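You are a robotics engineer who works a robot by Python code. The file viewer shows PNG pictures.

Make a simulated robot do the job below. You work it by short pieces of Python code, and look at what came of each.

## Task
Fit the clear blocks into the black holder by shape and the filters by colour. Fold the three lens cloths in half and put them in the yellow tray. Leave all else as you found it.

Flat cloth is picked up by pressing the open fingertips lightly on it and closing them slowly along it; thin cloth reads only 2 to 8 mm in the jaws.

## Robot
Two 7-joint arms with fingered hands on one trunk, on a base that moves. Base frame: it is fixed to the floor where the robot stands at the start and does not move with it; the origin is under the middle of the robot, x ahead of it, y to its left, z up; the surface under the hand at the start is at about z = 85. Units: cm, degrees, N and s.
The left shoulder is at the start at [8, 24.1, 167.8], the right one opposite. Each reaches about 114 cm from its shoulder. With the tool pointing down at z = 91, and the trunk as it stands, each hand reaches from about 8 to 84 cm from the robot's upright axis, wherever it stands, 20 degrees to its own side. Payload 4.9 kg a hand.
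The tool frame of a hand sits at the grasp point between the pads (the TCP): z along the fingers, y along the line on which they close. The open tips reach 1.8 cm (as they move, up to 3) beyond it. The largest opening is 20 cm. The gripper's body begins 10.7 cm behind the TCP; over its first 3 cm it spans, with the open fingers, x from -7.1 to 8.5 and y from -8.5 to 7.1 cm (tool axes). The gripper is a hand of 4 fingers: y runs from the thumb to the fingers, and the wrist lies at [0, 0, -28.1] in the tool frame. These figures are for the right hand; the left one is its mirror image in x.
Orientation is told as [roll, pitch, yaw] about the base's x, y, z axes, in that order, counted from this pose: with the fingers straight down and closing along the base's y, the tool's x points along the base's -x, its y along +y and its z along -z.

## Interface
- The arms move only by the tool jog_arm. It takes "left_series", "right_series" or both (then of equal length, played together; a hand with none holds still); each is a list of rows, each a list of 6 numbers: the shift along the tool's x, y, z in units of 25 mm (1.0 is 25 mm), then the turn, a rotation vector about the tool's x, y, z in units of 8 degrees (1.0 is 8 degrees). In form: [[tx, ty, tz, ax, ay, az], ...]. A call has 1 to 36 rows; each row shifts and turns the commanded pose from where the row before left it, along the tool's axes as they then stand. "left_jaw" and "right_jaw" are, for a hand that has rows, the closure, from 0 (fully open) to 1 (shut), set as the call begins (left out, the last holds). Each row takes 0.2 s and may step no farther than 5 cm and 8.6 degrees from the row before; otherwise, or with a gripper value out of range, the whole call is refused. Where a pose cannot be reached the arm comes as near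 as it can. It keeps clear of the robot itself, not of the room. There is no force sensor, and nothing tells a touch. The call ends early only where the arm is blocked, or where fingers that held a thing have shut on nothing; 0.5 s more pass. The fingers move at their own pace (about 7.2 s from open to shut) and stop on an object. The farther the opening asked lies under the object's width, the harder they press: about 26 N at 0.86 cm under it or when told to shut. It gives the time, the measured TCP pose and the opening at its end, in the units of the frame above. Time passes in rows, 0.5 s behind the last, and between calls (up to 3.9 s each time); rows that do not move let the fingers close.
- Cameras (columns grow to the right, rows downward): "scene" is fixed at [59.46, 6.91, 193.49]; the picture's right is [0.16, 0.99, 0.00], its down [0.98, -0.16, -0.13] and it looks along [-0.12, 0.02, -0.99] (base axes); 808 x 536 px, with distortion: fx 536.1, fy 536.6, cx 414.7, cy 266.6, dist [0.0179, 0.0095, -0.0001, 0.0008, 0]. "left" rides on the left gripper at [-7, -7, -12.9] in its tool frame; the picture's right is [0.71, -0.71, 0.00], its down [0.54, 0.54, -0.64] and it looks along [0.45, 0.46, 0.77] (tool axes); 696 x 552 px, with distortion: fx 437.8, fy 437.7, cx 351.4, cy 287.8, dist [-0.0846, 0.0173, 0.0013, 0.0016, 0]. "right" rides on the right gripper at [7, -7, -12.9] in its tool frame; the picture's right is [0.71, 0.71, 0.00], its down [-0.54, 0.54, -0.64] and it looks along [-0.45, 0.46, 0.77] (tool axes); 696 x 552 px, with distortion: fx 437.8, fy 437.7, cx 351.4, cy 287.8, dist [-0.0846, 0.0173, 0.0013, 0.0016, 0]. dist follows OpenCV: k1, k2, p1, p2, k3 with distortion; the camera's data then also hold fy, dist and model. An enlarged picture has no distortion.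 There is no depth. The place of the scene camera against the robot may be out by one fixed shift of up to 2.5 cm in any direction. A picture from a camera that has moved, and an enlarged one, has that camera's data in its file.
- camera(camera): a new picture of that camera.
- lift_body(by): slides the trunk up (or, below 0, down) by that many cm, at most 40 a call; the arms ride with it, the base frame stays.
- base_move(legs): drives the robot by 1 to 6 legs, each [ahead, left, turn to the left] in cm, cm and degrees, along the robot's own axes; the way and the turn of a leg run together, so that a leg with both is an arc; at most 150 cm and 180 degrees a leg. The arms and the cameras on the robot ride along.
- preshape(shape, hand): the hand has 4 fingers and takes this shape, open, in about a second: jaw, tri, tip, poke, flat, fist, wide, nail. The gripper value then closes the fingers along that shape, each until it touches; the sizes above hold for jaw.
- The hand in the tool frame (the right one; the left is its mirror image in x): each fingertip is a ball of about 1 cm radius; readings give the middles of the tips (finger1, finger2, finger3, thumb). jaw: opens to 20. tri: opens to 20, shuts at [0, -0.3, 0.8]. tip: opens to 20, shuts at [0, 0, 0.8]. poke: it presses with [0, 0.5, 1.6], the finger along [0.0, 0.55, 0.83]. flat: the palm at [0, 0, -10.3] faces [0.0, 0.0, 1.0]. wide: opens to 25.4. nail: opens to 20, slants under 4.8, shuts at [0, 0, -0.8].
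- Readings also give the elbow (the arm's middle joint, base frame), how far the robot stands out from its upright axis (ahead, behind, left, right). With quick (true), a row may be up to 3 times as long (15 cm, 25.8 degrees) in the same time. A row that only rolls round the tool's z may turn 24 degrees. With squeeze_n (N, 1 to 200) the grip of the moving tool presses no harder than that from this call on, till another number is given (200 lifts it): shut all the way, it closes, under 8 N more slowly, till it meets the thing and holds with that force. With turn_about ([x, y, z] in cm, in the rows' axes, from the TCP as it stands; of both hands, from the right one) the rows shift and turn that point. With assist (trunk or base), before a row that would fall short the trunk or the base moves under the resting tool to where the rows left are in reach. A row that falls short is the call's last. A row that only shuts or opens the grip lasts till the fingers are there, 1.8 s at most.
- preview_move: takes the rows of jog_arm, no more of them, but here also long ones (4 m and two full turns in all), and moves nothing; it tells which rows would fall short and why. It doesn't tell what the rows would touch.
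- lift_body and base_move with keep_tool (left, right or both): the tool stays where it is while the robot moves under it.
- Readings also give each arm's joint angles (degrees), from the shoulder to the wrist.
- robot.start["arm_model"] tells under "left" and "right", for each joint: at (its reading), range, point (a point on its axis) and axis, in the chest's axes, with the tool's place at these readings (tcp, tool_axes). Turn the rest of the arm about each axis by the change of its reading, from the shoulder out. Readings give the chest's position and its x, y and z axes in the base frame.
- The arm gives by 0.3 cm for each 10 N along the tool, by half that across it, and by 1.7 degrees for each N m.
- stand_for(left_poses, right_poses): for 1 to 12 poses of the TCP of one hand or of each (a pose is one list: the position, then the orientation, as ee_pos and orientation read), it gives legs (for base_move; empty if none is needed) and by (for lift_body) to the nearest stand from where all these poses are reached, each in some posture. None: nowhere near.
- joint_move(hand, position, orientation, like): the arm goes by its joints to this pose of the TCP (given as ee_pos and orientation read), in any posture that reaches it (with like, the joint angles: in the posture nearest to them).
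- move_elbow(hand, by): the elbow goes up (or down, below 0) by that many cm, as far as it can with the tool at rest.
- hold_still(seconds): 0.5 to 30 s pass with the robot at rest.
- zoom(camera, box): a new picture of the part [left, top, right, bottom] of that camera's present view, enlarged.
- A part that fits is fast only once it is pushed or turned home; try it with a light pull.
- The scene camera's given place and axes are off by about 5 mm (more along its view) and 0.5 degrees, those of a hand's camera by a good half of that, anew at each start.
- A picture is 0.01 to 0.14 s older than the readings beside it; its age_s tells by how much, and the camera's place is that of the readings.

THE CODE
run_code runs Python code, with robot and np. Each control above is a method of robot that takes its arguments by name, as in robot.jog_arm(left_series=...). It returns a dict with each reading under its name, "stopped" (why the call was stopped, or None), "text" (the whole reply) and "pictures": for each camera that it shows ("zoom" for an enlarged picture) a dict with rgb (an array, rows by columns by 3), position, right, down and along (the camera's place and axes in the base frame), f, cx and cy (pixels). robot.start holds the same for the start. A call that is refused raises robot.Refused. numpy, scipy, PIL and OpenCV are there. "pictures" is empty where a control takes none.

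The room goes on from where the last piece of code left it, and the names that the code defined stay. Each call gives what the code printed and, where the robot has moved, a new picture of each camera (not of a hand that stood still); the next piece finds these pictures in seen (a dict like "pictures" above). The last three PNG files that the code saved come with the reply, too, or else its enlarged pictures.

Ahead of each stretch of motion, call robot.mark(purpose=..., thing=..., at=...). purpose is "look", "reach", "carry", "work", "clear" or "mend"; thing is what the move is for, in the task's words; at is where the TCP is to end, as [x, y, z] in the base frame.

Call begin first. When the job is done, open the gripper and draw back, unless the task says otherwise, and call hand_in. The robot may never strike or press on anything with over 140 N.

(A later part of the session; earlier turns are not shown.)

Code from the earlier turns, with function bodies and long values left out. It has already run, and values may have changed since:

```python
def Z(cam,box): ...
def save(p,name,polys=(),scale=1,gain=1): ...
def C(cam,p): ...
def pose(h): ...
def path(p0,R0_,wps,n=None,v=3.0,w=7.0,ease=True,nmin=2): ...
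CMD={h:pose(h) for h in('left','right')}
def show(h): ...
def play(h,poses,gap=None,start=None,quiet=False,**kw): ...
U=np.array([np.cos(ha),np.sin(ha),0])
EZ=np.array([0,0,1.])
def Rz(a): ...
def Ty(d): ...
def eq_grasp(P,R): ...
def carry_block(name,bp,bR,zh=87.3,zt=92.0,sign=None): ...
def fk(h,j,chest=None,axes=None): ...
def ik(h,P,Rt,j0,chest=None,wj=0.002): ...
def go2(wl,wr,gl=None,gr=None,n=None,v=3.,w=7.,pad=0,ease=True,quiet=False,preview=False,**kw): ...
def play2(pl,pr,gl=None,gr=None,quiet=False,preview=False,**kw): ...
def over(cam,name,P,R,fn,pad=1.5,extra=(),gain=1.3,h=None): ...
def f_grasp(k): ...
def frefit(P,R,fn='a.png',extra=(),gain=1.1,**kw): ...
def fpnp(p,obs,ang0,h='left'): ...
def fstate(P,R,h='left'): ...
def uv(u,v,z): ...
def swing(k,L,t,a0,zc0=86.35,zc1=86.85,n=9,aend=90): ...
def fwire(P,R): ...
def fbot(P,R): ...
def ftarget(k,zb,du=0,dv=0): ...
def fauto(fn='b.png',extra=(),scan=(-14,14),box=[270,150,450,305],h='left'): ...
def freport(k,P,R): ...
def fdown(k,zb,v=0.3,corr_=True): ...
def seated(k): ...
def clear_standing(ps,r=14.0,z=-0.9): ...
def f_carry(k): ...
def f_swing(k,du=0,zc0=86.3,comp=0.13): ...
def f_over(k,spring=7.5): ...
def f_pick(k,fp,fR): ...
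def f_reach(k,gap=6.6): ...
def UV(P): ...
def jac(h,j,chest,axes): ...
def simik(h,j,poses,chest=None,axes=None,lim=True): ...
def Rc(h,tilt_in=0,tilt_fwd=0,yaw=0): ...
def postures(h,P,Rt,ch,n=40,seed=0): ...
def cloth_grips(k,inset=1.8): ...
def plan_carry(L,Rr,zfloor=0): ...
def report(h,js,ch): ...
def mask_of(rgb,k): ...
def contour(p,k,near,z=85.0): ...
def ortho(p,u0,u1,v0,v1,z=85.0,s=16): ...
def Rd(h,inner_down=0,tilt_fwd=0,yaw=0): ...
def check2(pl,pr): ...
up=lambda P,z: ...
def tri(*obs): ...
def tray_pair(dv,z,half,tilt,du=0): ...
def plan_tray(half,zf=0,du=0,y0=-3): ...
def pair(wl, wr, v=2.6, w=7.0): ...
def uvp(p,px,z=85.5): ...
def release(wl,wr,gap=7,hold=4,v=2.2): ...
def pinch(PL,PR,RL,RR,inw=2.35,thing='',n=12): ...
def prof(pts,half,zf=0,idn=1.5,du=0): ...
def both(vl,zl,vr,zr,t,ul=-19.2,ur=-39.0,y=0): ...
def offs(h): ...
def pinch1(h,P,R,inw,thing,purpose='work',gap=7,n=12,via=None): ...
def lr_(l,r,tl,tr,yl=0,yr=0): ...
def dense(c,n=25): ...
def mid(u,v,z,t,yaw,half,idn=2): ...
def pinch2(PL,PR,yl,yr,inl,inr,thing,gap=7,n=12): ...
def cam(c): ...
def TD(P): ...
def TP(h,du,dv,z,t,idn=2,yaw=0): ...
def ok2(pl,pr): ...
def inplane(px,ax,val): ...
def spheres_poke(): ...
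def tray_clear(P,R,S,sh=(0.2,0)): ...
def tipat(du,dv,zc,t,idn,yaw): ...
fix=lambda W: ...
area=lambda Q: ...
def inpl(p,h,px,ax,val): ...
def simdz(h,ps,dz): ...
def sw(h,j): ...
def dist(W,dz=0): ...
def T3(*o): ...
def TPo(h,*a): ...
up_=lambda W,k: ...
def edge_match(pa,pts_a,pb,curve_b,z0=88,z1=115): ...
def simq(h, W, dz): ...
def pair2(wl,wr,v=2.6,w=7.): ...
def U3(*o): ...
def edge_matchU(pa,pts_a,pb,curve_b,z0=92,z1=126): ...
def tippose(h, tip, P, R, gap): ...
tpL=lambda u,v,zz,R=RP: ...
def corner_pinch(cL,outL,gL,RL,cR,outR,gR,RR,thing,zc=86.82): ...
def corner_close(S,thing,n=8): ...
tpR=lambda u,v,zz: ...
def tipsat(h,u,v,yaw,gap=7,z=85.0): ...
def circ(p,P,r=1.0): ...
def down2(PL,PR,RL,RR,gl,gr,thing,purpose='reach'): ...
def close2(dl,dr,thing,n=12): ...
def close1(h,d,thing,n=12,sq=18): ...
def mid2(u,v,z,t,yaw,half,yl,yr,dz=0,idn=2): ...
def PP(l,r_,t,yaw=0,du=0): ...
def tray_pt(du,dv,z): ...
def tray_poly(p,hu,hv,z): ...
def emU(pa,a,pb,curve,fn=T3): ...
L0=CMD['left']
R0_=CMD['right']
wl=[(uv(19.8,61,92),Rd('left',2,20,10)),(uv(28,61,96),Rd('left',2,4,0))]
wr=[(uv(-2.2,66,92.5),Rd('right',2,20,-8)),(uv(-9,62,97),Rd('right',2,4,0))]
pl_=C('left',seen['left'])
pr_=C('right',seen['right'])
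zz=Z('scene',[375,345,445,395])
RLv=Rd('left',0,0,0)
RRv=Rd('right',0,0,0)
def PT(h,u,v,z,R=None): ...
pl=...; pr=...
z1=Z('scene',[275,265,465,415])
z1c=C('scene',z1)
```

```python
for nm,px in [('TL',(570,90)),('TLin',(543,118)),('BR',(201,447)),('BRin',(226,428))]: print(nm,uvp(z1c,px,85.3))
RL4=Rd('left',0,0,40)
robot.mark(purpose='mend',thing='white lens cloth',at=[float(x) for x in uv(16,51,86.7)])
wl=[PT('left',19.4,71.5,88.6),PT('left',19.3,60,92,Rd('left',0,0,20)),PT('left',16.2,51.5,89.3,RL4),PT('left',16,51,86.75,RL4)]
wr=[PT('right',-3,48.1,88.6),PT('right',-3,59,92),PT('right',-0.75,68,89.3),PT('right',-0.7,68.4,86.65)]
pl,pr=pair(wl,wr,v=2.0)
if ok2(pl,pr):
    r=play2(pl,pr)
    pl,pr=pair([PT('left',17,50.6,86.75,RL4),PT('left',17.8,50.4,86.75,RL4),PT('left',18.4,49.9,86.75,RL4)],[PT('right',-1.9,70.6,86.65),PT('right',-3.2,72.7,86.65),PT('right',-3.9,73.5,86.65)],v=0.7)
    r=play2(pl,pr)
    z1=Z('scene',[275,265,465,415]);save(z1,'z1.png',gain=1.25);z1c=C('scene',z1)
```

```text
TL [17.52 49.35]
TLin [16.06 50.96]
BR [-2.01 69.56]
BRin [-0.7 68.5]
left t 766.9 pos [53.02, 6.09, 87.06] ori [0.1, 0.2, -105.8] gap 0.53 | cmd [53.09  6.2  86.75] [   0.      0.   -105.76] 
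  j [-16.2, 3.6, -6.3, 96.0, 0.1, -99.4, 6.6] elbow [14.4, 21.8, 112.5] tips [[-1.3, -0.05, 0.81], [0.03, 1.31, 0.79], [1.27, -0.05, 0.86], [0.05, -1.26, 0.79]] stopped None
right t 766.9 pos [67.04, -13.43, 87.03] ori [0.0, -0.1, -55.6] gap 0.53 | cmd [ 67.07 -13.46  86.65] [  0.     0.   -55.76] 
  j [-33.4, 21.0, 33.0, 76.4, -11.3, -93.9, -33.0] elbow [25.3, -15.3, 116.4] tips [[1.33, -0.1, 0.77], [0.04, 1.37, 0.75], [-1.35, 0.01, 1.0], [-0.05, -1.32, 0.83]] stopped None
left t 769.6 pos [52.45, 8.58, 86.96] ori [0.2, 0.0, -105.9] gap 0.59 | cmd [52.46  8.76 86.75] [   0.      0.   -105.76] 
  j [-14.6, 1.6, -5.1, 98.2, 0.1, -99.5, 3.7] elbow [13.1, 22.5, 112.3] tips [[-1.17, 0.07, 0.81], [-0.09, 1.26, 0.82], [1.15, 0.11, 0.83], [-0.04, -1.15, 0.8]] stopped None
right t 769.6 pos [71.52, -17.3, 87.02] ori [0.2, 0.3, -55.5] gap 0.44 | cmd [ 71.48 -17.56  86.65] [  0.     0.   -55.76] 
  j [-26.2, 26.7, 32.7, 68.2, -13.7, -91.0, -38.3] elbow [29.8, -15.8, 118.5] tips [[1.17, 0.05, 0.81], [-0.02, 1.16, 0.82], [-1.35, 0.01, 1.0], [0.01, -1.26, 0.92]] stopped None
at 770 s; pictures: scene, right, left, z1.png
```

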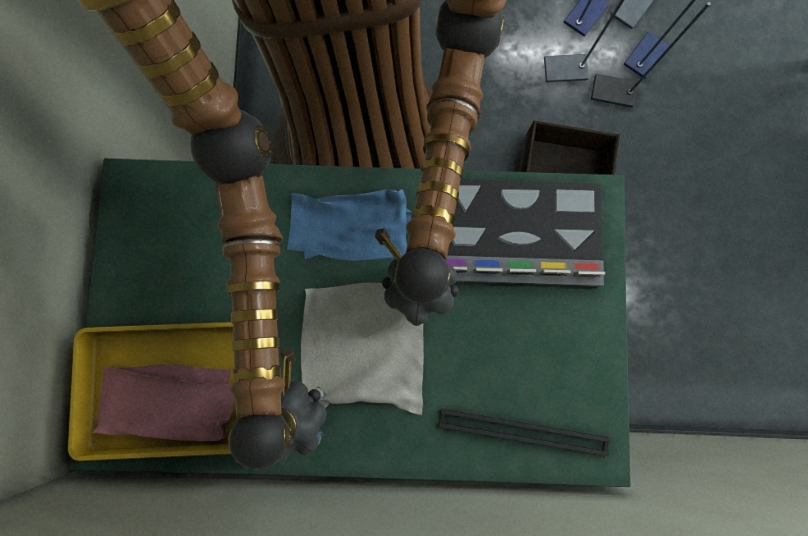

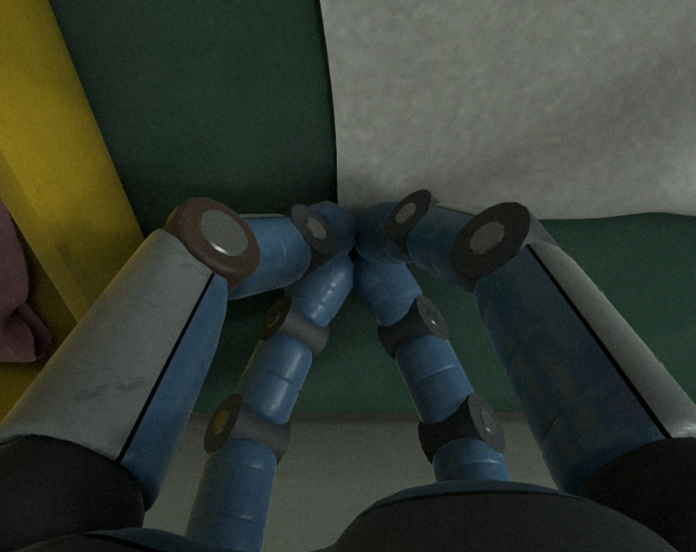

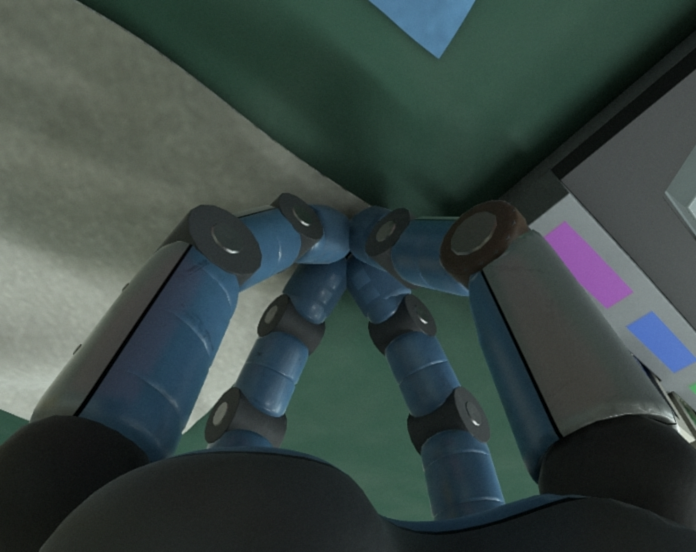

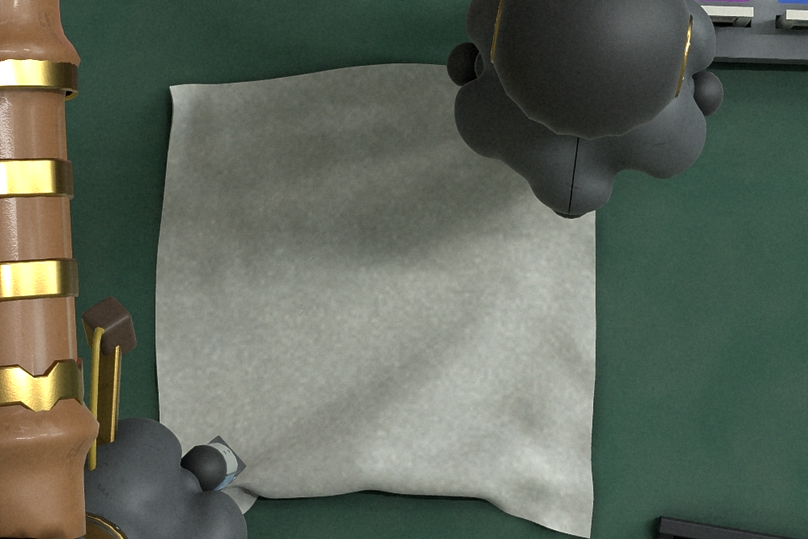

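```python
ps=cam('scene');pl_=cam('left');pr_=cam('right')
z1=Z('scene',[275,265,465,435]);save(z1,'z1.png',gain=1.25);z1c=C('scene',z1)
show('left');show('right');print(UV(pose('left')[0]),UV(pose('right')[0]))
```

```text
left t 769.6 pos [52.45, 8.58, 86.96] ori [0.2, 0.0, -105.9] gap 0.59 | cmd [52.46  8.76 86.75] [   0.      0.   -105.76] 
  j [-14.6, 1.6, -5.1, 98.2, 0.1, -99.5, 3.7] elbow [13.1, 22.5, 112.3] tips [[-1.17, 0.07, 0.81], [-0.09, 1.26, 0.82], [1.15, 0.11, 0.83], [-0.04, -1.15, 0.8]] stopped None
right t 769.6 pos [71.52, -17.3, 87.02] ori [0.2, 0.3, -55.5] gap 0.44 | cmd [ 71.48 -17.56  86.65] [  0.     0.   -55.76] 
  j [-26.2, 26.7, 32.7, 68.2, -13.7, -91.0, -38.3] elbow [29.8, -15.8, 118.5] tips [[1.17, 0.05, 0.81], [-0.02, 1.16, 0.82], [-1.35, 0.01, 1.0], [0.01, -1.26, 0.92]] stopped None
[18.22 49.93 86.96] [-3.64 73.49 87.02]
at 770 s; pictures: z1.png
```

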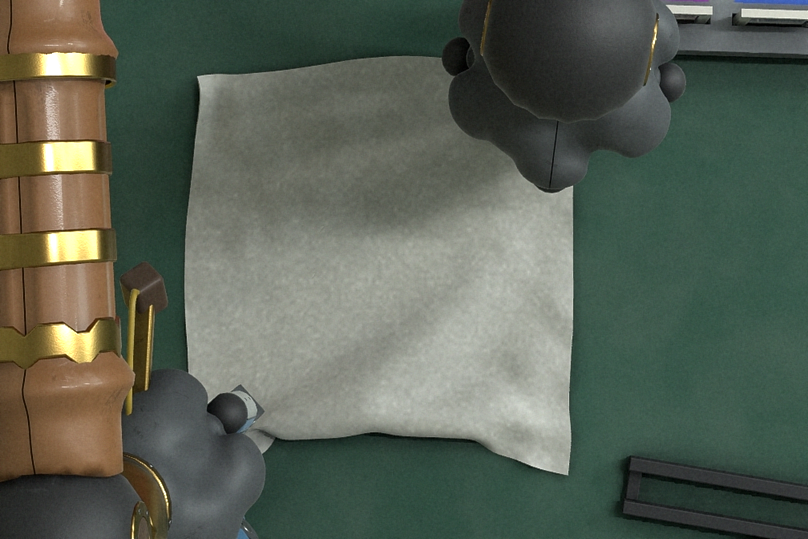

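```python
for nm,px in [('TR',(197,76)),('top',(300,67)),('top',(410,56)),('BL',(568,474)),('bot',(520,460)),('bot',(478,441)),('bot',(380,432)),('bot',(300,440)),('R',(192,170)),('R',(185,270)),('R',(188,360)),('L',(573,200)),('L',(571,320)),('L',(569,400))]: print(nm,uvp(z1c,px,85.1))
print([uvp(pr_,px,85.0) for px in [(337,200),(330,80),(560,218),(640,212),(696,214)]])
print([uvp(pl_,px,85.0) for px in [(365,200),(250,120),(80,0),(188,433),(0,410)]])
```

```text
TR [-4.94 49.84]
top [ 1.57 49.06]
top [ 8.53 48.13]
BL [19.37 73.69]
bot [16.39 72.94]
bot [13.75 71.88]
bot [ 7.67 71.53]
bot [ 2.75 72.18]
R [-4.91 55.79]
R [-4.97 62.03]
R [-4.46 67.55]
L [19.17 56.89]
L [19.27 64.33]
L [19.3  69.22]
[array([-4.44, 71.67]), array([-4.61, 67.35]), array([ 4.34, 72.37]), array([ 7.55, 72.02]), array([10.  , 72.05])]
[array([17.42, 48.03]), array([12.27, 48.2 ]), array([ 6.1 , 48.29]), array([19.64, 68.13]), array([ 9.06, 74.28])]
at 770 s; pictures: none, as the robot has not moved
```

```python
wl=[PT('left',18.4,49.9,88.8,RL4),PT('left',18.8,55,91.5,Rd('left',1,0,22)),PT('left',19.1,61,90.3,Rd('left',2,0,0))]
wr=[PT('right',-3.8,73.5,88.8),PT('right',-3.9,68,91.5,Rd('right',1,0,0)),PT('right',-4.2,61.7,90.3,Rd('right',2,0,0))]
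pl,pr=pair(wl,wr,v=1.5)
robot.mark(purpose='reach',thing='white lens cloth',at=[float(x) for x in wl[-1][0]])
k=3
play2(pl[:k],pr[:k],quiet=True);r=play2(pl[k:],pr[k:],gl=7,gr=7)
z1=Z('scene',[275,265,465,435]);save(z1,'z1.png',gain=1.25);z1c=C('scene',z1)
```

```text
left t 772.8 pos [63.49, 7.23, 90.38] ori [-1.5, 1.2, -145.9] gap 7.0 | cmd [63.49  7.37 90.3 ] [  -1.41    1.41 -145.78] 
  j [-11.5, 16.4, -8.5, 84.5, 0.5, -101.0, -36.2] elbow [24.09, 20.3, 115.1] tips [[-4.55, -0.06, 0.77], [-0.01, 4.36, 0.78], [4.34, 0.03, 0.79], [-0.03, -4.41, 0.8]] stopped None
right t 772.8 pos [59.82, -15.58, 90.35] ori [-1.4, -1.4, -55.9] gap 6.93 | cmd [ 59.83 -15.65  90.3 ] [ -1.41  -1.41 -55.74] 
  j [-38.4, 10.7, 32.8, 93.9, -7.8, -103.2, -29.7] elbow [18.6, -18.5, 113.5] tips [[4.48, 0.0, 0.86], [0.02, 4.45, 0.85], [-4.49, 0.0, 0.8], [0.01, -4.43, 0.85]] stopped None
at 773 s; pictures: scene, right, left, z1.png
```

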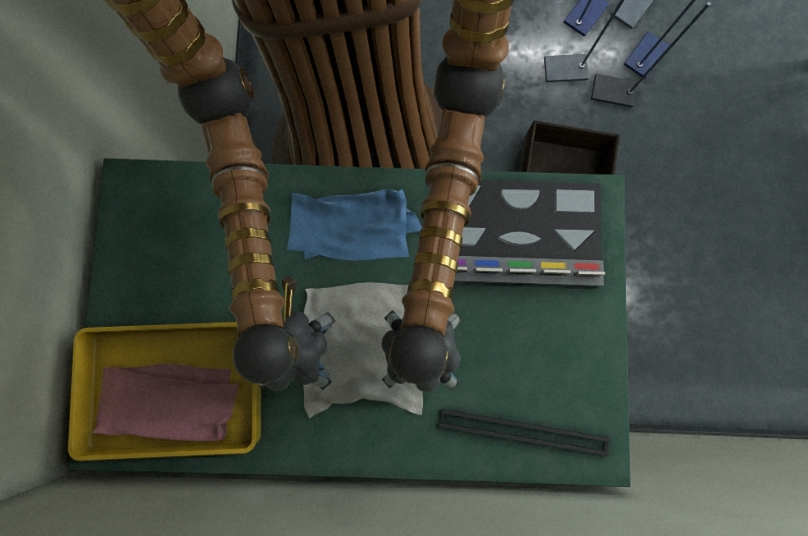

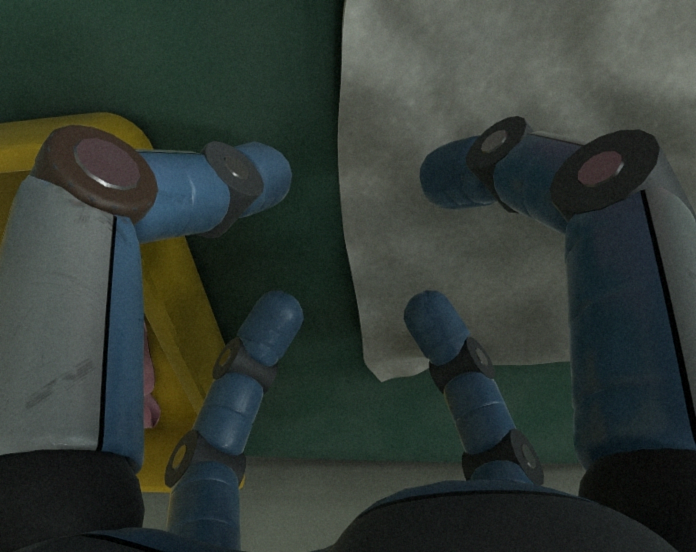

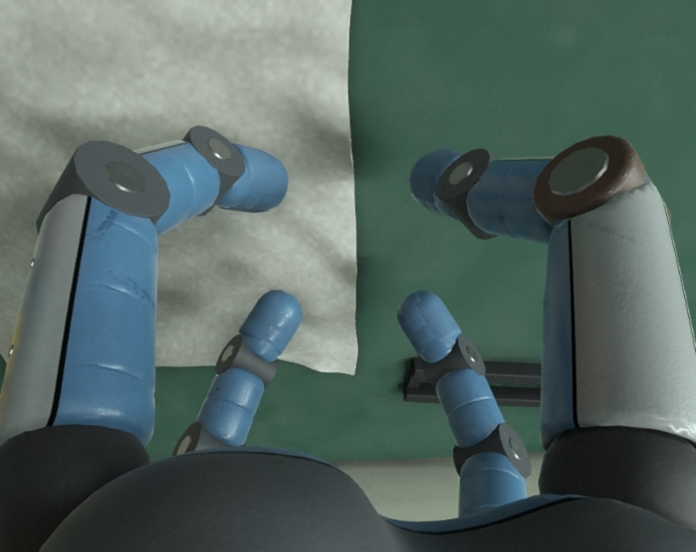

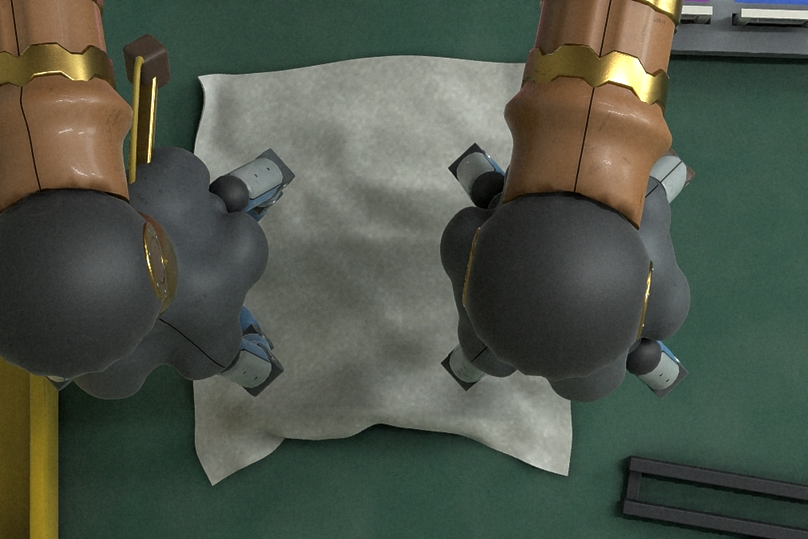

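```python
pl_=C('left',seen['left']);pr_=C('right',seen['right'])
print('BR',U3((z1c,213,485),(pr_,381,381)),'BL',U3((z1c,568,475),(pl_,355,374)))
print([uvp(z1c,px,85.3) for px in [(197,76),(213,485),(568,475),(520,63),(380,424),(410,56)]])
print([uvp(pr_,px,85.0) for px in [(345,0),(338,120),(342,220),(356,300)]],[uvp(pl_,px,85.0) for px in [(352,0),(349,90),(355,200),(357,300)]])
zz=Z('scene',[295,375,435,425]);save(zz,'zz.png',gain=1.4)
print(offs('left'),offs('right'))
```

```text
BR ([-2.6, 75.1, 84.8], 1.0) BL ([19.4, 73.7, 85.1], 0.3)
[array([-4.9 , 49.86]), array([-2.43, 75.02]), array([19.37, 73.72]), array([15.54, 48.36]), array([ 7.67, 71.03]), array([ 8.55, 48.15])]
[array([-4.8 , 53.62]), array([-5.12, 57.97]), array([-5.02, 62.76]), array([-4.33, 67.86])] [array([19.23, 52.56]), array([19.1 , 55.81]), array([19.37, 60.9 ]), array([19.51, 67.28])]
[-0.   -0.14  0.08] [-0.01  0.07  0.05]
at 773 s; pictures: zz.png
```

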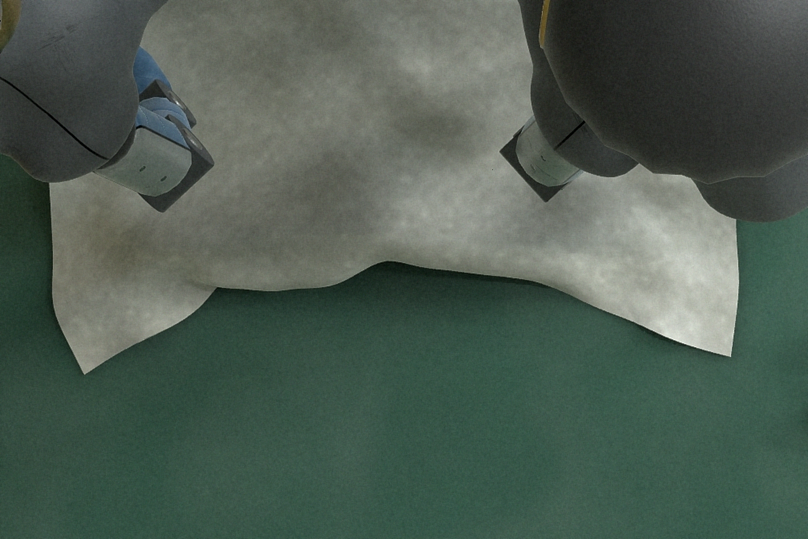

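```python
r=down2(uv(19.25,60.9,86.86),uv(-4.4,62.3,86.86),Rd('left',2,-0.5,2),Rd('right',2,0,3),7,7,'white lens cloth')
r=close2(-(Rz(2)@U)*2.0,(Rz(3)@U)*1.6,'white lens cloth')
robot.mark(purpose='carry',thing='white lens cloth',at=[float(x) for x in CMD['left'][0]+3.5*EZ])
pl,pr=pair([(CMD['left'][0]+3.5*EZ,CMD['left'][1])],[(CMD['right'][0]+3.5*EZ,CMD['right'][1])],v=1.2);r=play2(pl,pr)
z1=Z('scene',[275,265,465,435]);save(z1,'z1.png',gain=1.25);z1c=C('scene',z1)
```

```text
left t 774.1 pos [63.44, 7.55, 87.03] ori [-1.8, 0.9, -144.0] gap 7.0 | cmd [63.43  7.68 86.78] [  -1.77    1.06 -143.79] 
  j [-11.5, 16.4, -8.2, 79.8, 0.5, -96.8, -34.6] elbow [24.09, 20.3, 115.1] tips [[-4.38, 0.0, 0.82], [-0.01, 4.36, 0.78], [4.34, 0.03, 0.79], [-0.03, -4.41, 0.8]] stopped None
right t 774.1 pos [60.45, -15.96, 87.07] ori [-1.1, -1.5, -52.9] gap 6.95 | cmd [ 60.39 -16.02  86.81] [ -1.41  -1.41 -52.74] 
  j [-37.1, 10.8, 32.4, 89.1, -7.7, -98.1, -32.9] elbow [18.8, -18.7, 113.5] tips [[4.48, 0.0, 0.86], [0.09, 4.42, 0.77], [-4.49, 0.0, 0.8], [0.01, -4.43, 0.85]] stopped None
left t 778.0 pos [63.04, 5.51, 87.4] ori [-1.9, 0.8, -143.9] gap 0.0 | cmd [63.12  5.71 87.18] [  -1.77    1.06 -143.79] 
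  j [-13.1, 16.9, -8.8, 79.7, 0.8, -97.4, -32.4] elbow [24.3, 19.7, 115.2] tips [[-2.03, -0.26, 0.18], [-0.7, 0.19, 0.77], [0.84, 0.3, 1.16], [0.02, -0.79, 1.21]] stopped None
right t 778.0 pos [60.62, -14.46, 87.19] ori [-1.2, -1.5, -52.9] gap 0.79 | cmd [ 60.61 -14.44  87.21] [ -1.41  -1.41 -52.74] 
  j [-37.7, 11.4, 31.6, 88.5, -8.0, -98.3, -31.4] elbow [19.1, -18.2, 113.7] tips [[2.49, 0.06, 0.81], [0.03, 3.47, 0.81], [-0.52, 0.5, 1.11], [-0.01, -1.09, 0.94]] stopped None
left t 779.6 pos [63.11, 5.53, 90.81] ori [-1.8, 0.9, -143.9] gap 0.0 | cmd [63.12  5.71 90.68] [  -1.77    1.06 -143.79] 
  j [-13.0, 17.1, -8.9, 84.1, 0.8, -101.9, -32.5] elbow [24.4, 19.7, 115.3] tips [[-2.03, -0.26, 0.18], [-0.7, 0.19, 0.77], [0.84, 0.3, 1.16], [0.02, -0.79, 1.21]] stopped None
right t 779.6 pos [60.59, -14.46, 90.71] ori [-1.2, -1.5, -52.9] gap 0.22 | cmd [ 60.61 -14.44  90.71] [ -1.41  -1.41 -52.74] 
  j [-37.5, 11.7, 31.0, 93.0, -8.2, -103.0, -31.8] elbow [19.3, -18.0, 113.7] tips [[1.21, 0.12, 0.93], [-0.03, 2.44, 0.4], [-0.35, 0.83, 0.68], [0.02, -0.62, 0.84]] stopped None
at 780 s; pictures: scene, right, left, z1.png
```

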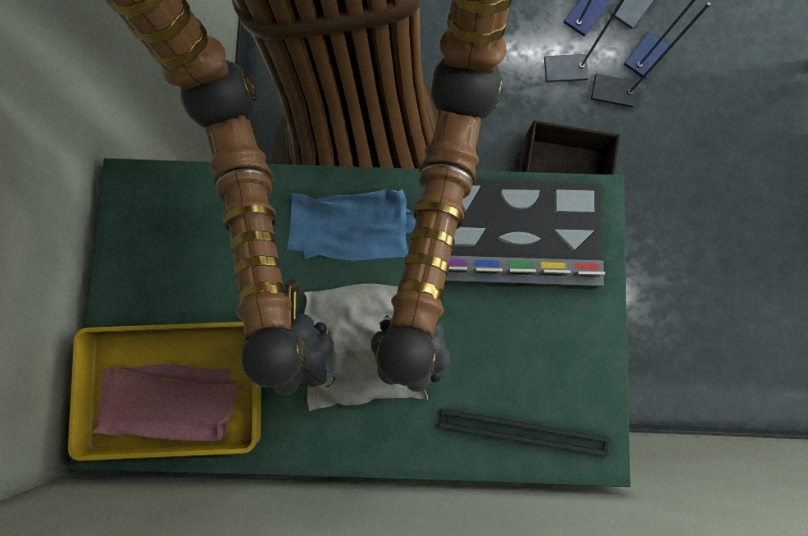

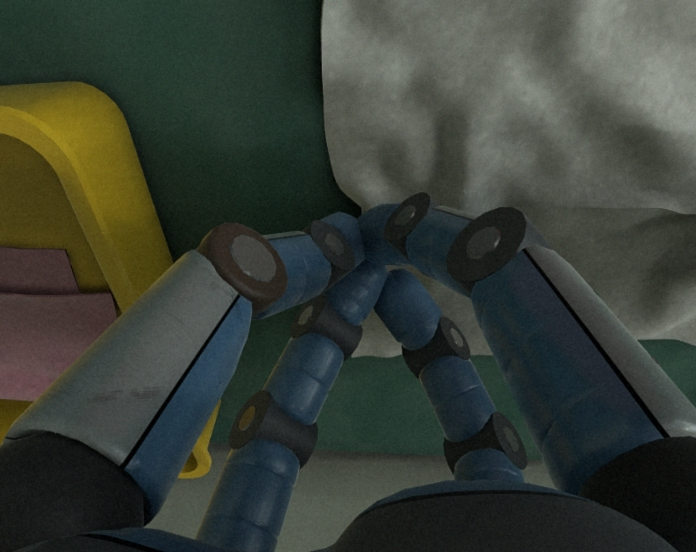

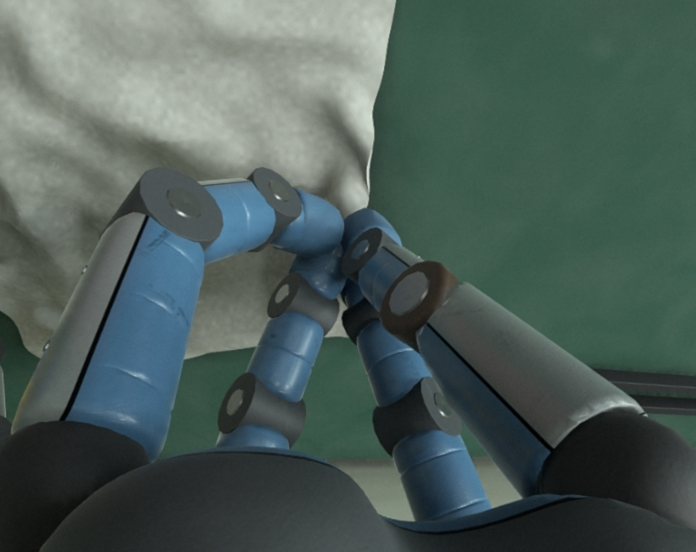

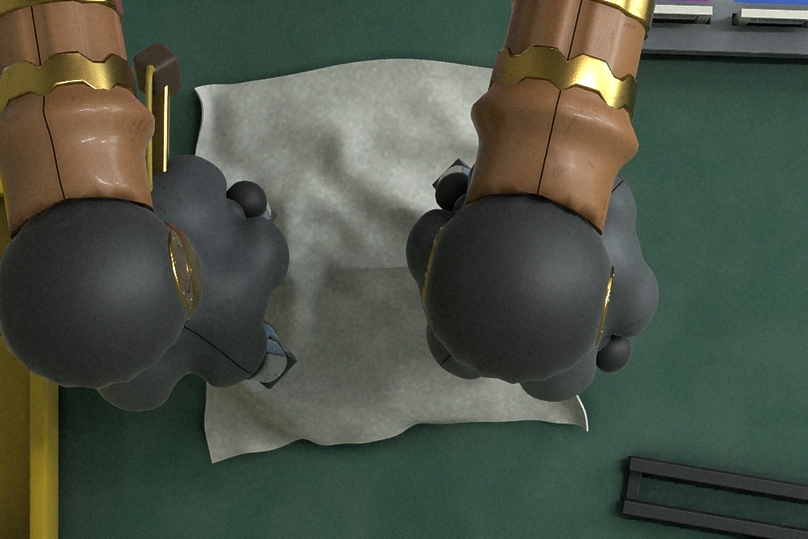

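```python
robot.mark(purpose='mend',thing='white lens cloth',at=[float(x) for x in uv(-4.3,62.2,90.3)])
Lw=(CMD['left'][0]-0.8*U-1.2*EZ,CMD['left'][1]);Rw=(uv(-4.3,62.2,90.3),Rd('right',2,0,3))
pl=path(*CMD['left'],[Lw],n=11);pr=path(*CMD['right'],[Rw],n=11)
r=play2(pl,pr,gr=7)
z1=Z('scene',[275,265,465,435]);save(z1,'z1.png',gain=1.25);z1c=C('scene',z1)
```

```text
left t 782.7 pos [62.94, 4.77, 89.6] ori [-1.9, 0.9, -143.9] gap 0.0 | cmd [62.97  4.92 89.48] [  -1.77    1.06 -143.79] 
  j [-13.6, 17.1, -9.1, 82.4, 0.9, -100.3, -31.6] elbow [24.4, 19.5, 115.3] tips [[-2.03, -0.26, 0.18], [-0.7, 0.19, 0.77], [0.84, 0.3, 1.16], [0.02, -0.79, 1.21]] stopped None
right t 782.7 pos [60.32, -15.86, 90.3] ori [-1.2, -1.5, -52.9] gap 7.04 | cmd [ 60.3  -15.84  90.3 ] [ -1.41  -1.41 -52.74] 
  j [-36.6, 10.9, 31.4, 93.3, -7.8, -102.7, -32.9] elbow [18.9, -18.6, 113.6] tips [[4.53, 0.09, 0.76], [-0.05, 4.49, 0.83], [-4.54, -0.1, 0.84], [-0.04, -4.54, 0.83]] stopped None
at 783 s; pictures: scene, right, left, z1.png
```

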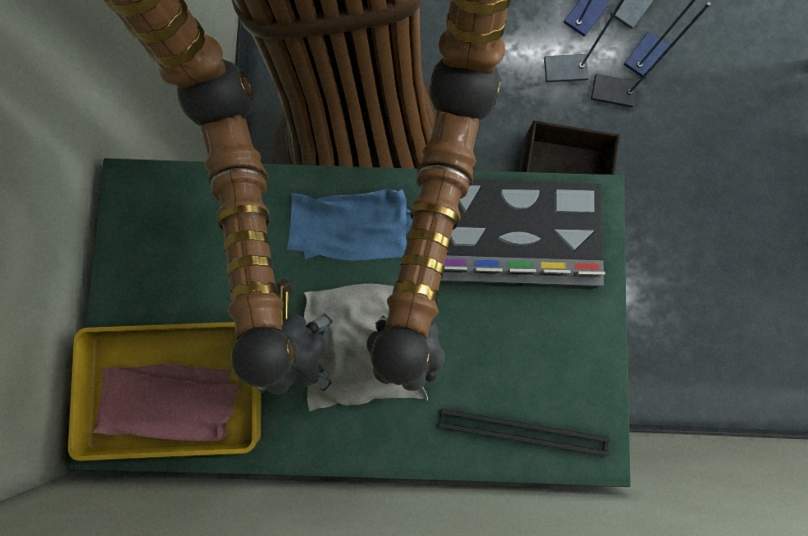

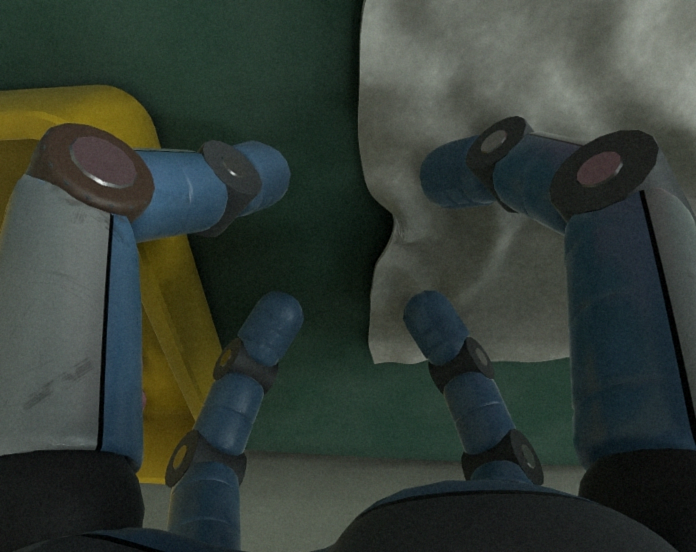

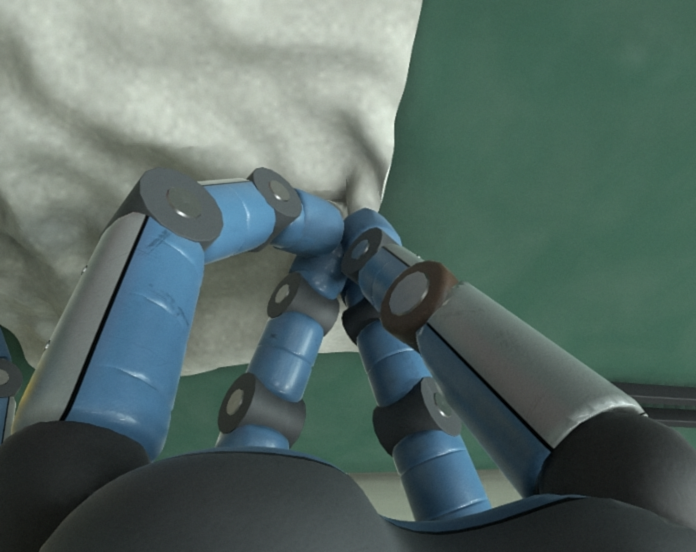

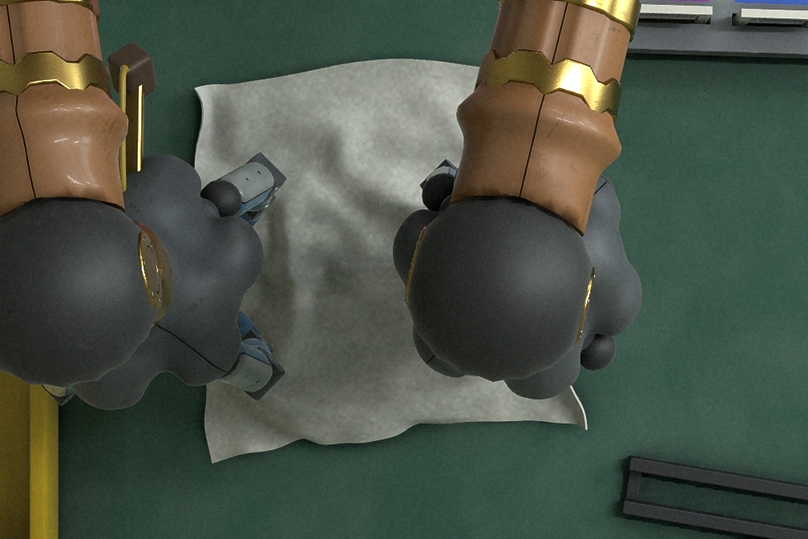

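```python
pr_=C('right',seen['right'])
print([uvp(pr_,px,85.2) for px in [(361,50),(360,150),(372,195),(393,215),(375,265),(370,340),(373,363)]],uvp(z1c,(195,87),85.8),uvp(z1c,(212,463),85))
PR=uv(-4.2,61.9,86.86)-offs('right');RR=Rd('right',2,0,3)
robot.mark(purpose='mend',thing='white lens cloth',at=[float(x) for x in PR])
r=play('right',path(*CMD['right'],[(PR+1.5*EZ,RR),(PR,RR)],v=1.1))
r=close1('right',(Rz(3)@U)*2.5,'white lens cloth')
W=(CMD['right'][0]+2.5*EZ,CMD['right'][1])
robot.mark(purpose='carry',thing='white lens cloth',at=[float(x) for x in W[0]])
r=play('right',path(*CMD['right'],[W],v=1.2))
z1=Z('scene',[275,265,465,435]);save(z1,'z1.png',gain=1.25);z1c=C('scene',z1)
```

```text
[array([-4.71, 55.81]), array([-4.5 , 59.73]), array([-3.82, 61.82]), array([-2.76, 62.79]), array([-3.35, 65.77]), array([-3.17, 71.34]), array([-2.82, 73.41])] [-4.88 50.6 ] [-2.62 73.75]
right t 784.3 pos [59.99, -15.67, 87.06] ori [-1.1, -1.3, -52.9] gap 7.06 | cmd [ 60.01 -15.66  86.86] [ -1.41  -1.41 -52.74] 
  j [-36.5, 10.1, 31.1, 89.7, -7.0, -98.3, -32.1] elbow [18.4, -19.0, 113.4] tips [[4.39, 0.02, 0.85], [-0.05, 4.41, 0.75], [-4.54, -0.1, 0.84], [-0.04, -4.54, 0.83]] stopped None
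right t 787.8 pos [60.37, -13.14, 87.29] ori [-1.2, -1.5, -52.9] gap 0.2 | cmd [ 60.35 -13.19  87.26] [ -1.41  -1.41 -52.74] 
  j [-39.9, 11.5, 32.5, 88.5, -8.2, -98.3, -30.2] elbow [18.9, -17.8, 113.8] tips [[1.16, 0.02, 0.82], [-0.11, 1.4, 0.92], [-1.3, -0.06, 0.88], [0.03, -1.08, 0.9]] stopped None
right t 789.2 pos [60.33, -13.25, 89.75] ori [-1.2, -1.5, -52.9] gap 0.22 | cmd [ 60.35 -13.19  89.76] [ -1.41  -1.41 -52.74] 
  j [-39.8, 11.6, 32.2, 91.8, -8.3, -101.6, -30.5] elbow [19.0, -17.7, 113.8] tips [[1.08, -0.28, 0.82], [0.06, 1.27, 0.9], [-1.29, 0.15, 0.92], [0.03, -1.08, 0.9]] stopped None
at 789 s; pictures: scene, right, z1.png
```

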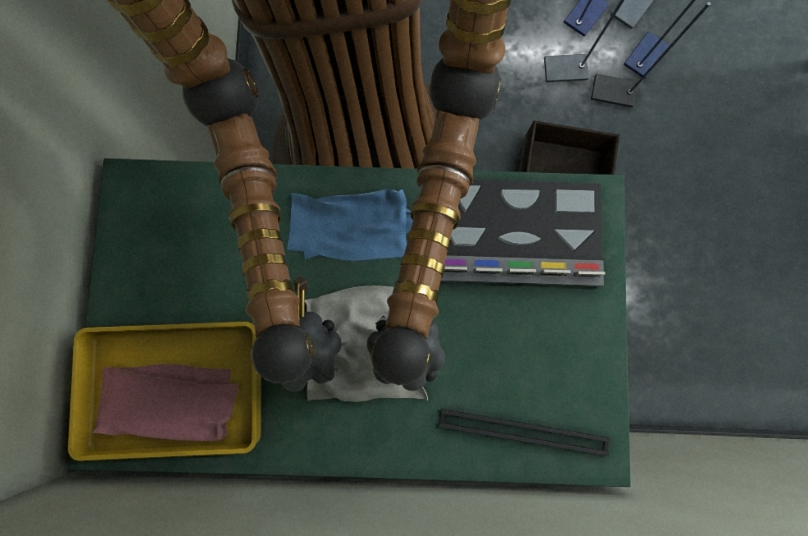

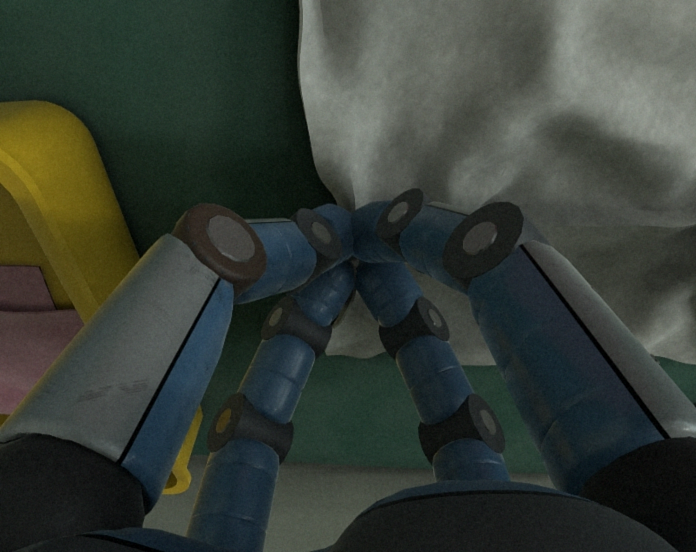

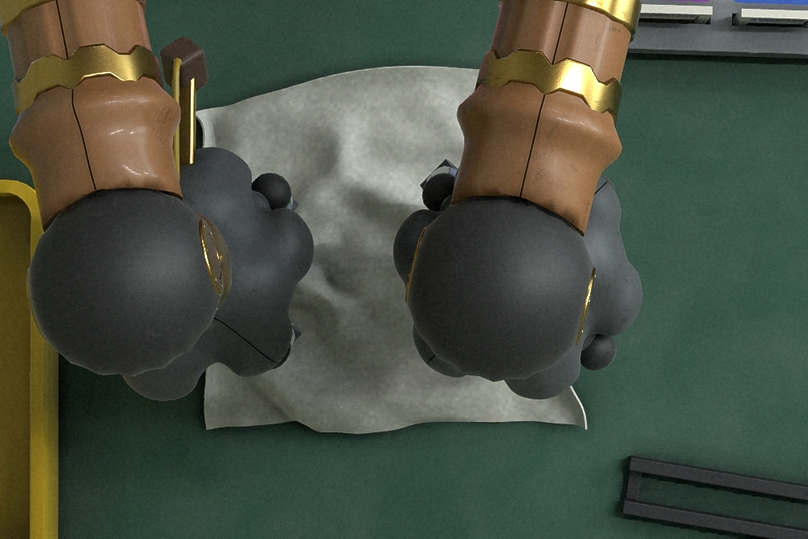

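```python
a=mid2(7.3,61.4,95,4,3,9.3,2,3);b=mid2(7.0,61.4,103.5,12,3,9.6,3,3)
pl,pr=pair([a[0],b[0]],[a[1],b[1]],v=1.5)
check2(pl,pr)
if ok2(pl,pr):
    robot.mark(purpose='work',thing='white lens cloth',at=[float(x) for x in b[0][0]])
    r=play2(pl,pr)
    z1=Z('scene',[270,290,450,420]);save(z1,'z1.png',gain=1.25);z1c=C('scene',z1)
```

```text
left j3 -10..-9 j4min 82 j6min -108 j7 -32..-31 elbowU 24..24 elbow r min 30 zmin 115 wristU min 15
right j3 31..32 j4min 91 j6min -110 j7 -31..-31 elbowU -15..-13 elbow r min 25 zmin 113 wristU min -2
left t 792.2 pos [62.9, 4.73, 103.58] ori [7.0, 9.5, -141.8] gap 0.0 | cmd [ 62.92   4.92 103.5 ] [   7.16    9.85 -141.93] 
  j [-13.4, 13.9, -10.1, 105.9, -2.7, -108.8, -30.3] elbow [22.1, 20.1, 114.5] tips [[-2.03, -0.26, 0.18], [-0.7, 0.19, 0.77], [0.84, 0.3, 1.16], [0.02, -0.79, 1.21]] stopped None
right t 792.2 pos [60.3, -14.17, 103.52] ori [7.2, -9.6, -53.7] gap 0.22 | cmd [ 60.33 -14.1  103.5 ] [  7.16  -9.85 -53.59] 
  j [-40.2, 8.9, 29.0, 113.6, -10.5, -110.1, -30.3] elbow [17.4, -18.7, 113.3] tips [[1.03, -0.19, 0.82], [0.06, 1.27, 0.9], [-1.29, 0.15, 0.92], [0.03, -1.08, 0.9]] stopped None
at 792 s; pictures: scene, right, left, z1.png
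```

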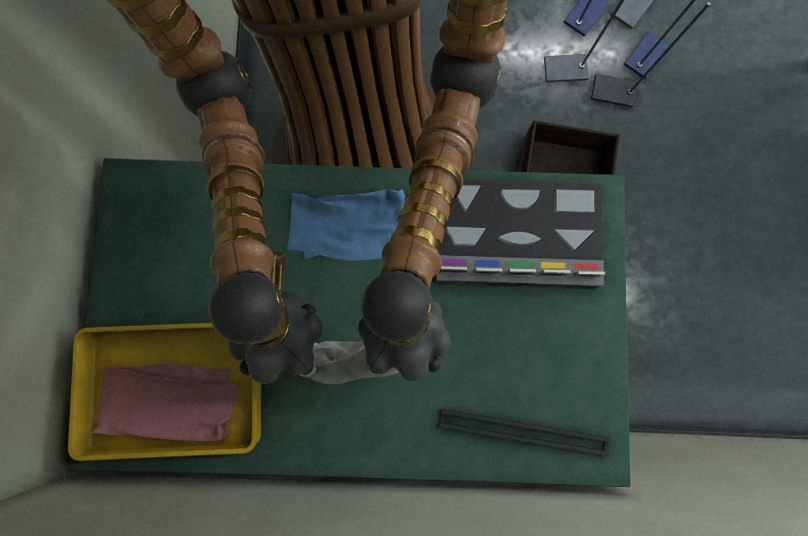

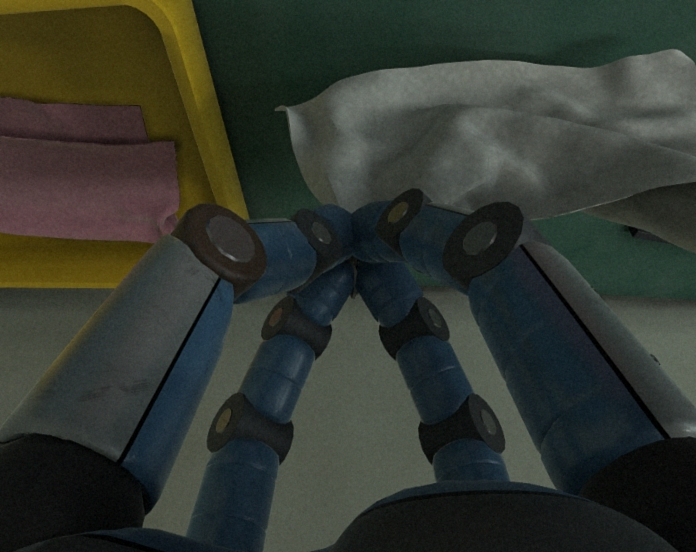

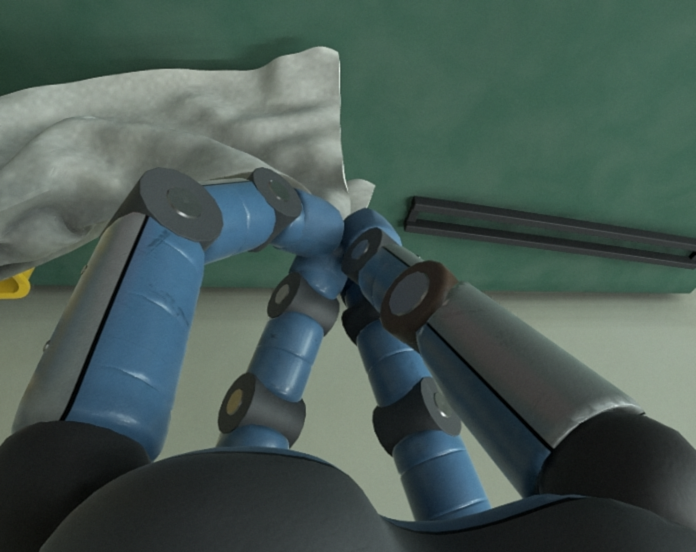

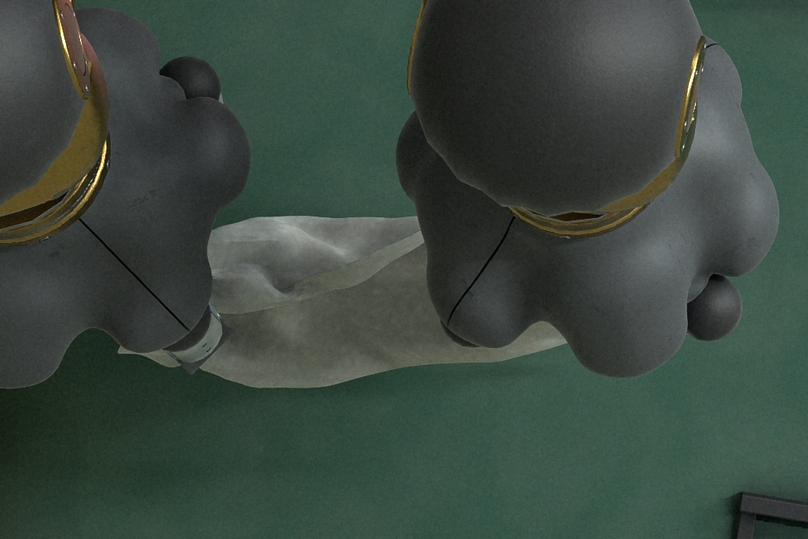

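```python
pl_=C('left',seen['left']);pr_=C('right',seen['right'])
print('TL',U3((pl_,333,48),(pr_,682,51)),U3((pl_,262,68),(pr_,600,66)))
print('BL',U3((pl_,374,185),(pr_,624,229)),U3((pl_,374,185),(pr_,634,238)),U3((pl_,360,179),(pr_,624,229)))
print('BR',U3((z1c,118,351),(pr_,354,297)))
cr=np.array([(286,108),(305,101),(340,79),(390,67),(450,62),(500,61),(560,66),(600,66)],float)
for a in [(215,229),(250,218),(300,216),(360,219),(410,217)]: print(a,emU(z1c,a,pr_,cr,U3))
zl=Z('left',[250,20,420,240]);save(zl,'zl.png')
zr=Z('right',[480,130,696,290]);save(zr,'zr.png',gain=2)
print(UV(pose('left')[0]),UV(pose('right')[0]))
```

```text
TL ([15.8, 59.1, 87.8], 0.5) ([11.5, 60.5, 87.6], 0.4)
BL ([19.2, 71.2, 87.7], 19.8) ([18.8, 70.1, 89.5], 24.2) ([17.8, 69.7, 89.3], 23.0)
BR ([-2.8, 65.6, 102.0], 2.8)
(215, 229) (([-1.6, 60.9, 89.4], 0.1), array([384.,  69.]))
(250, 218) (([0.1, 60.3, 90.0], 0.1), array([416.,  65.]))
(300, 216) (([2.3, 60.2, 89.5], 0.4), array([455.,  62.]))
(360, 219) (([5.0, 60.2, 88.8], 0.1), array([500.,  61.]))
(410, 217) (([7.4, 60.1, 89.2], 0.1), array([544.,  65.]))
[ 16.39  60.91 103.58] [ -2.66  61.89 103.52]
at 794 s; pictures: zl.png, zr.png
```

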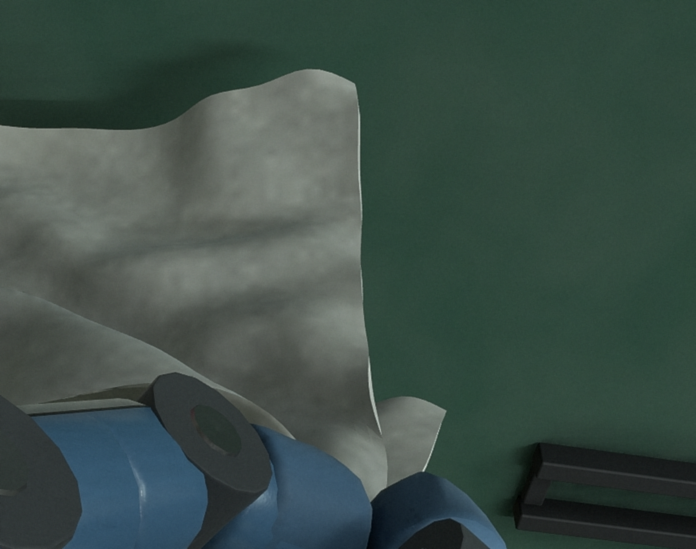

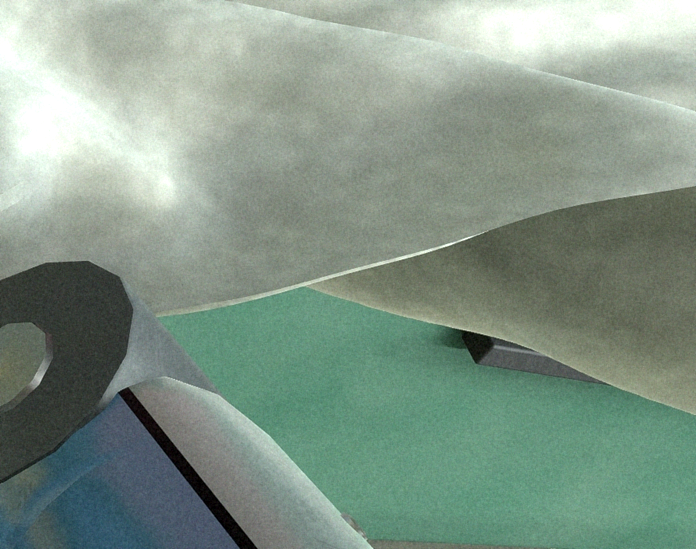

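```python
HW=9.9
a=mid2(2,63,107,17,3,9.8,3,3,1.2);b=mid2(-14,69,107.6,18,4,9.9,4,4,1.5)
W=[a,b,PP((3.3,107.3),(3.3,105.8),17),PP((3.8,103.3),(3.8,101.7),16)]
for w in W: print(dist(w[0]))
print(dist(PP((7.5,101.8),(7.5,100.3),18)[0]),dist(PP((-4.3,88.6),(-6.3,88.6),10)[0]))
pl,pr=pair([w[0] for w in W],[w[1] for w in W],v=2.2)
check2(pl,pr)
if ok2(pl,pr):
    robot.mark(purpose='carry',thing='white lens cloth',at=[float(x) for x in W[-1][0][0]])
    r=play2(pl,pr)
    zt=Z('scene',[40,345,270,490]);ztc=C('scene',zt);save(zt,'zt.png',gain=1.5)
```

```text
57.6
67.8
79.1
81.0
83.6 83.2
left j3 -16..-10 j4min 50 j6min -108 j7 -30..1 elbowU 7..24 elbow r min 30 zmin 115 wristU min -20
right j3 29..43 j4min 97 j6min -110 j7 -78..-31 elbowU -19..-15 elbow r min 26 zmin 113 wristU min -38
left t 799.3 pos [67.96, -31.99, 103.19] ori [10.0, 12.5, -140.0] gap 0.0 | cmd [ 67.93 -31.84 103.  ] [  10.1    12.63 -140.16] 
  j [-40.4, 46.1, -15.4, 53.2, -1.7, -88.3, 0.9] elbow [33.9, 0.7, 128.7] tips [[-2.03, -0.26, 0.18], [-0.79, 0.18, 0.8], [0.76, 0.36, 1.26], [0.02, -0.79, 1.21]] stopped None
right t 799.3 pos [65.89, -51.62, 101.67] ori [10.5, -12.6, -53.3] gap 0.22 | cmd [ 65.91 -51.55 101.82] [ 10.1  -12.63 -52.96] 
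  j [-7.5, 21.3, 44.4, 98.7, -8.3, -98.6, -77.0] elbow [27.2, -24.4, 116.2] tips [[1.03, -0.19, 0.82], [0.06, 1.27, 0.9], [-1.29, 0.15, 0.92], [-0.01, -1.12, 0.77]] stopped None
at 800 s; pictures: scene, right, left, zt.png
```

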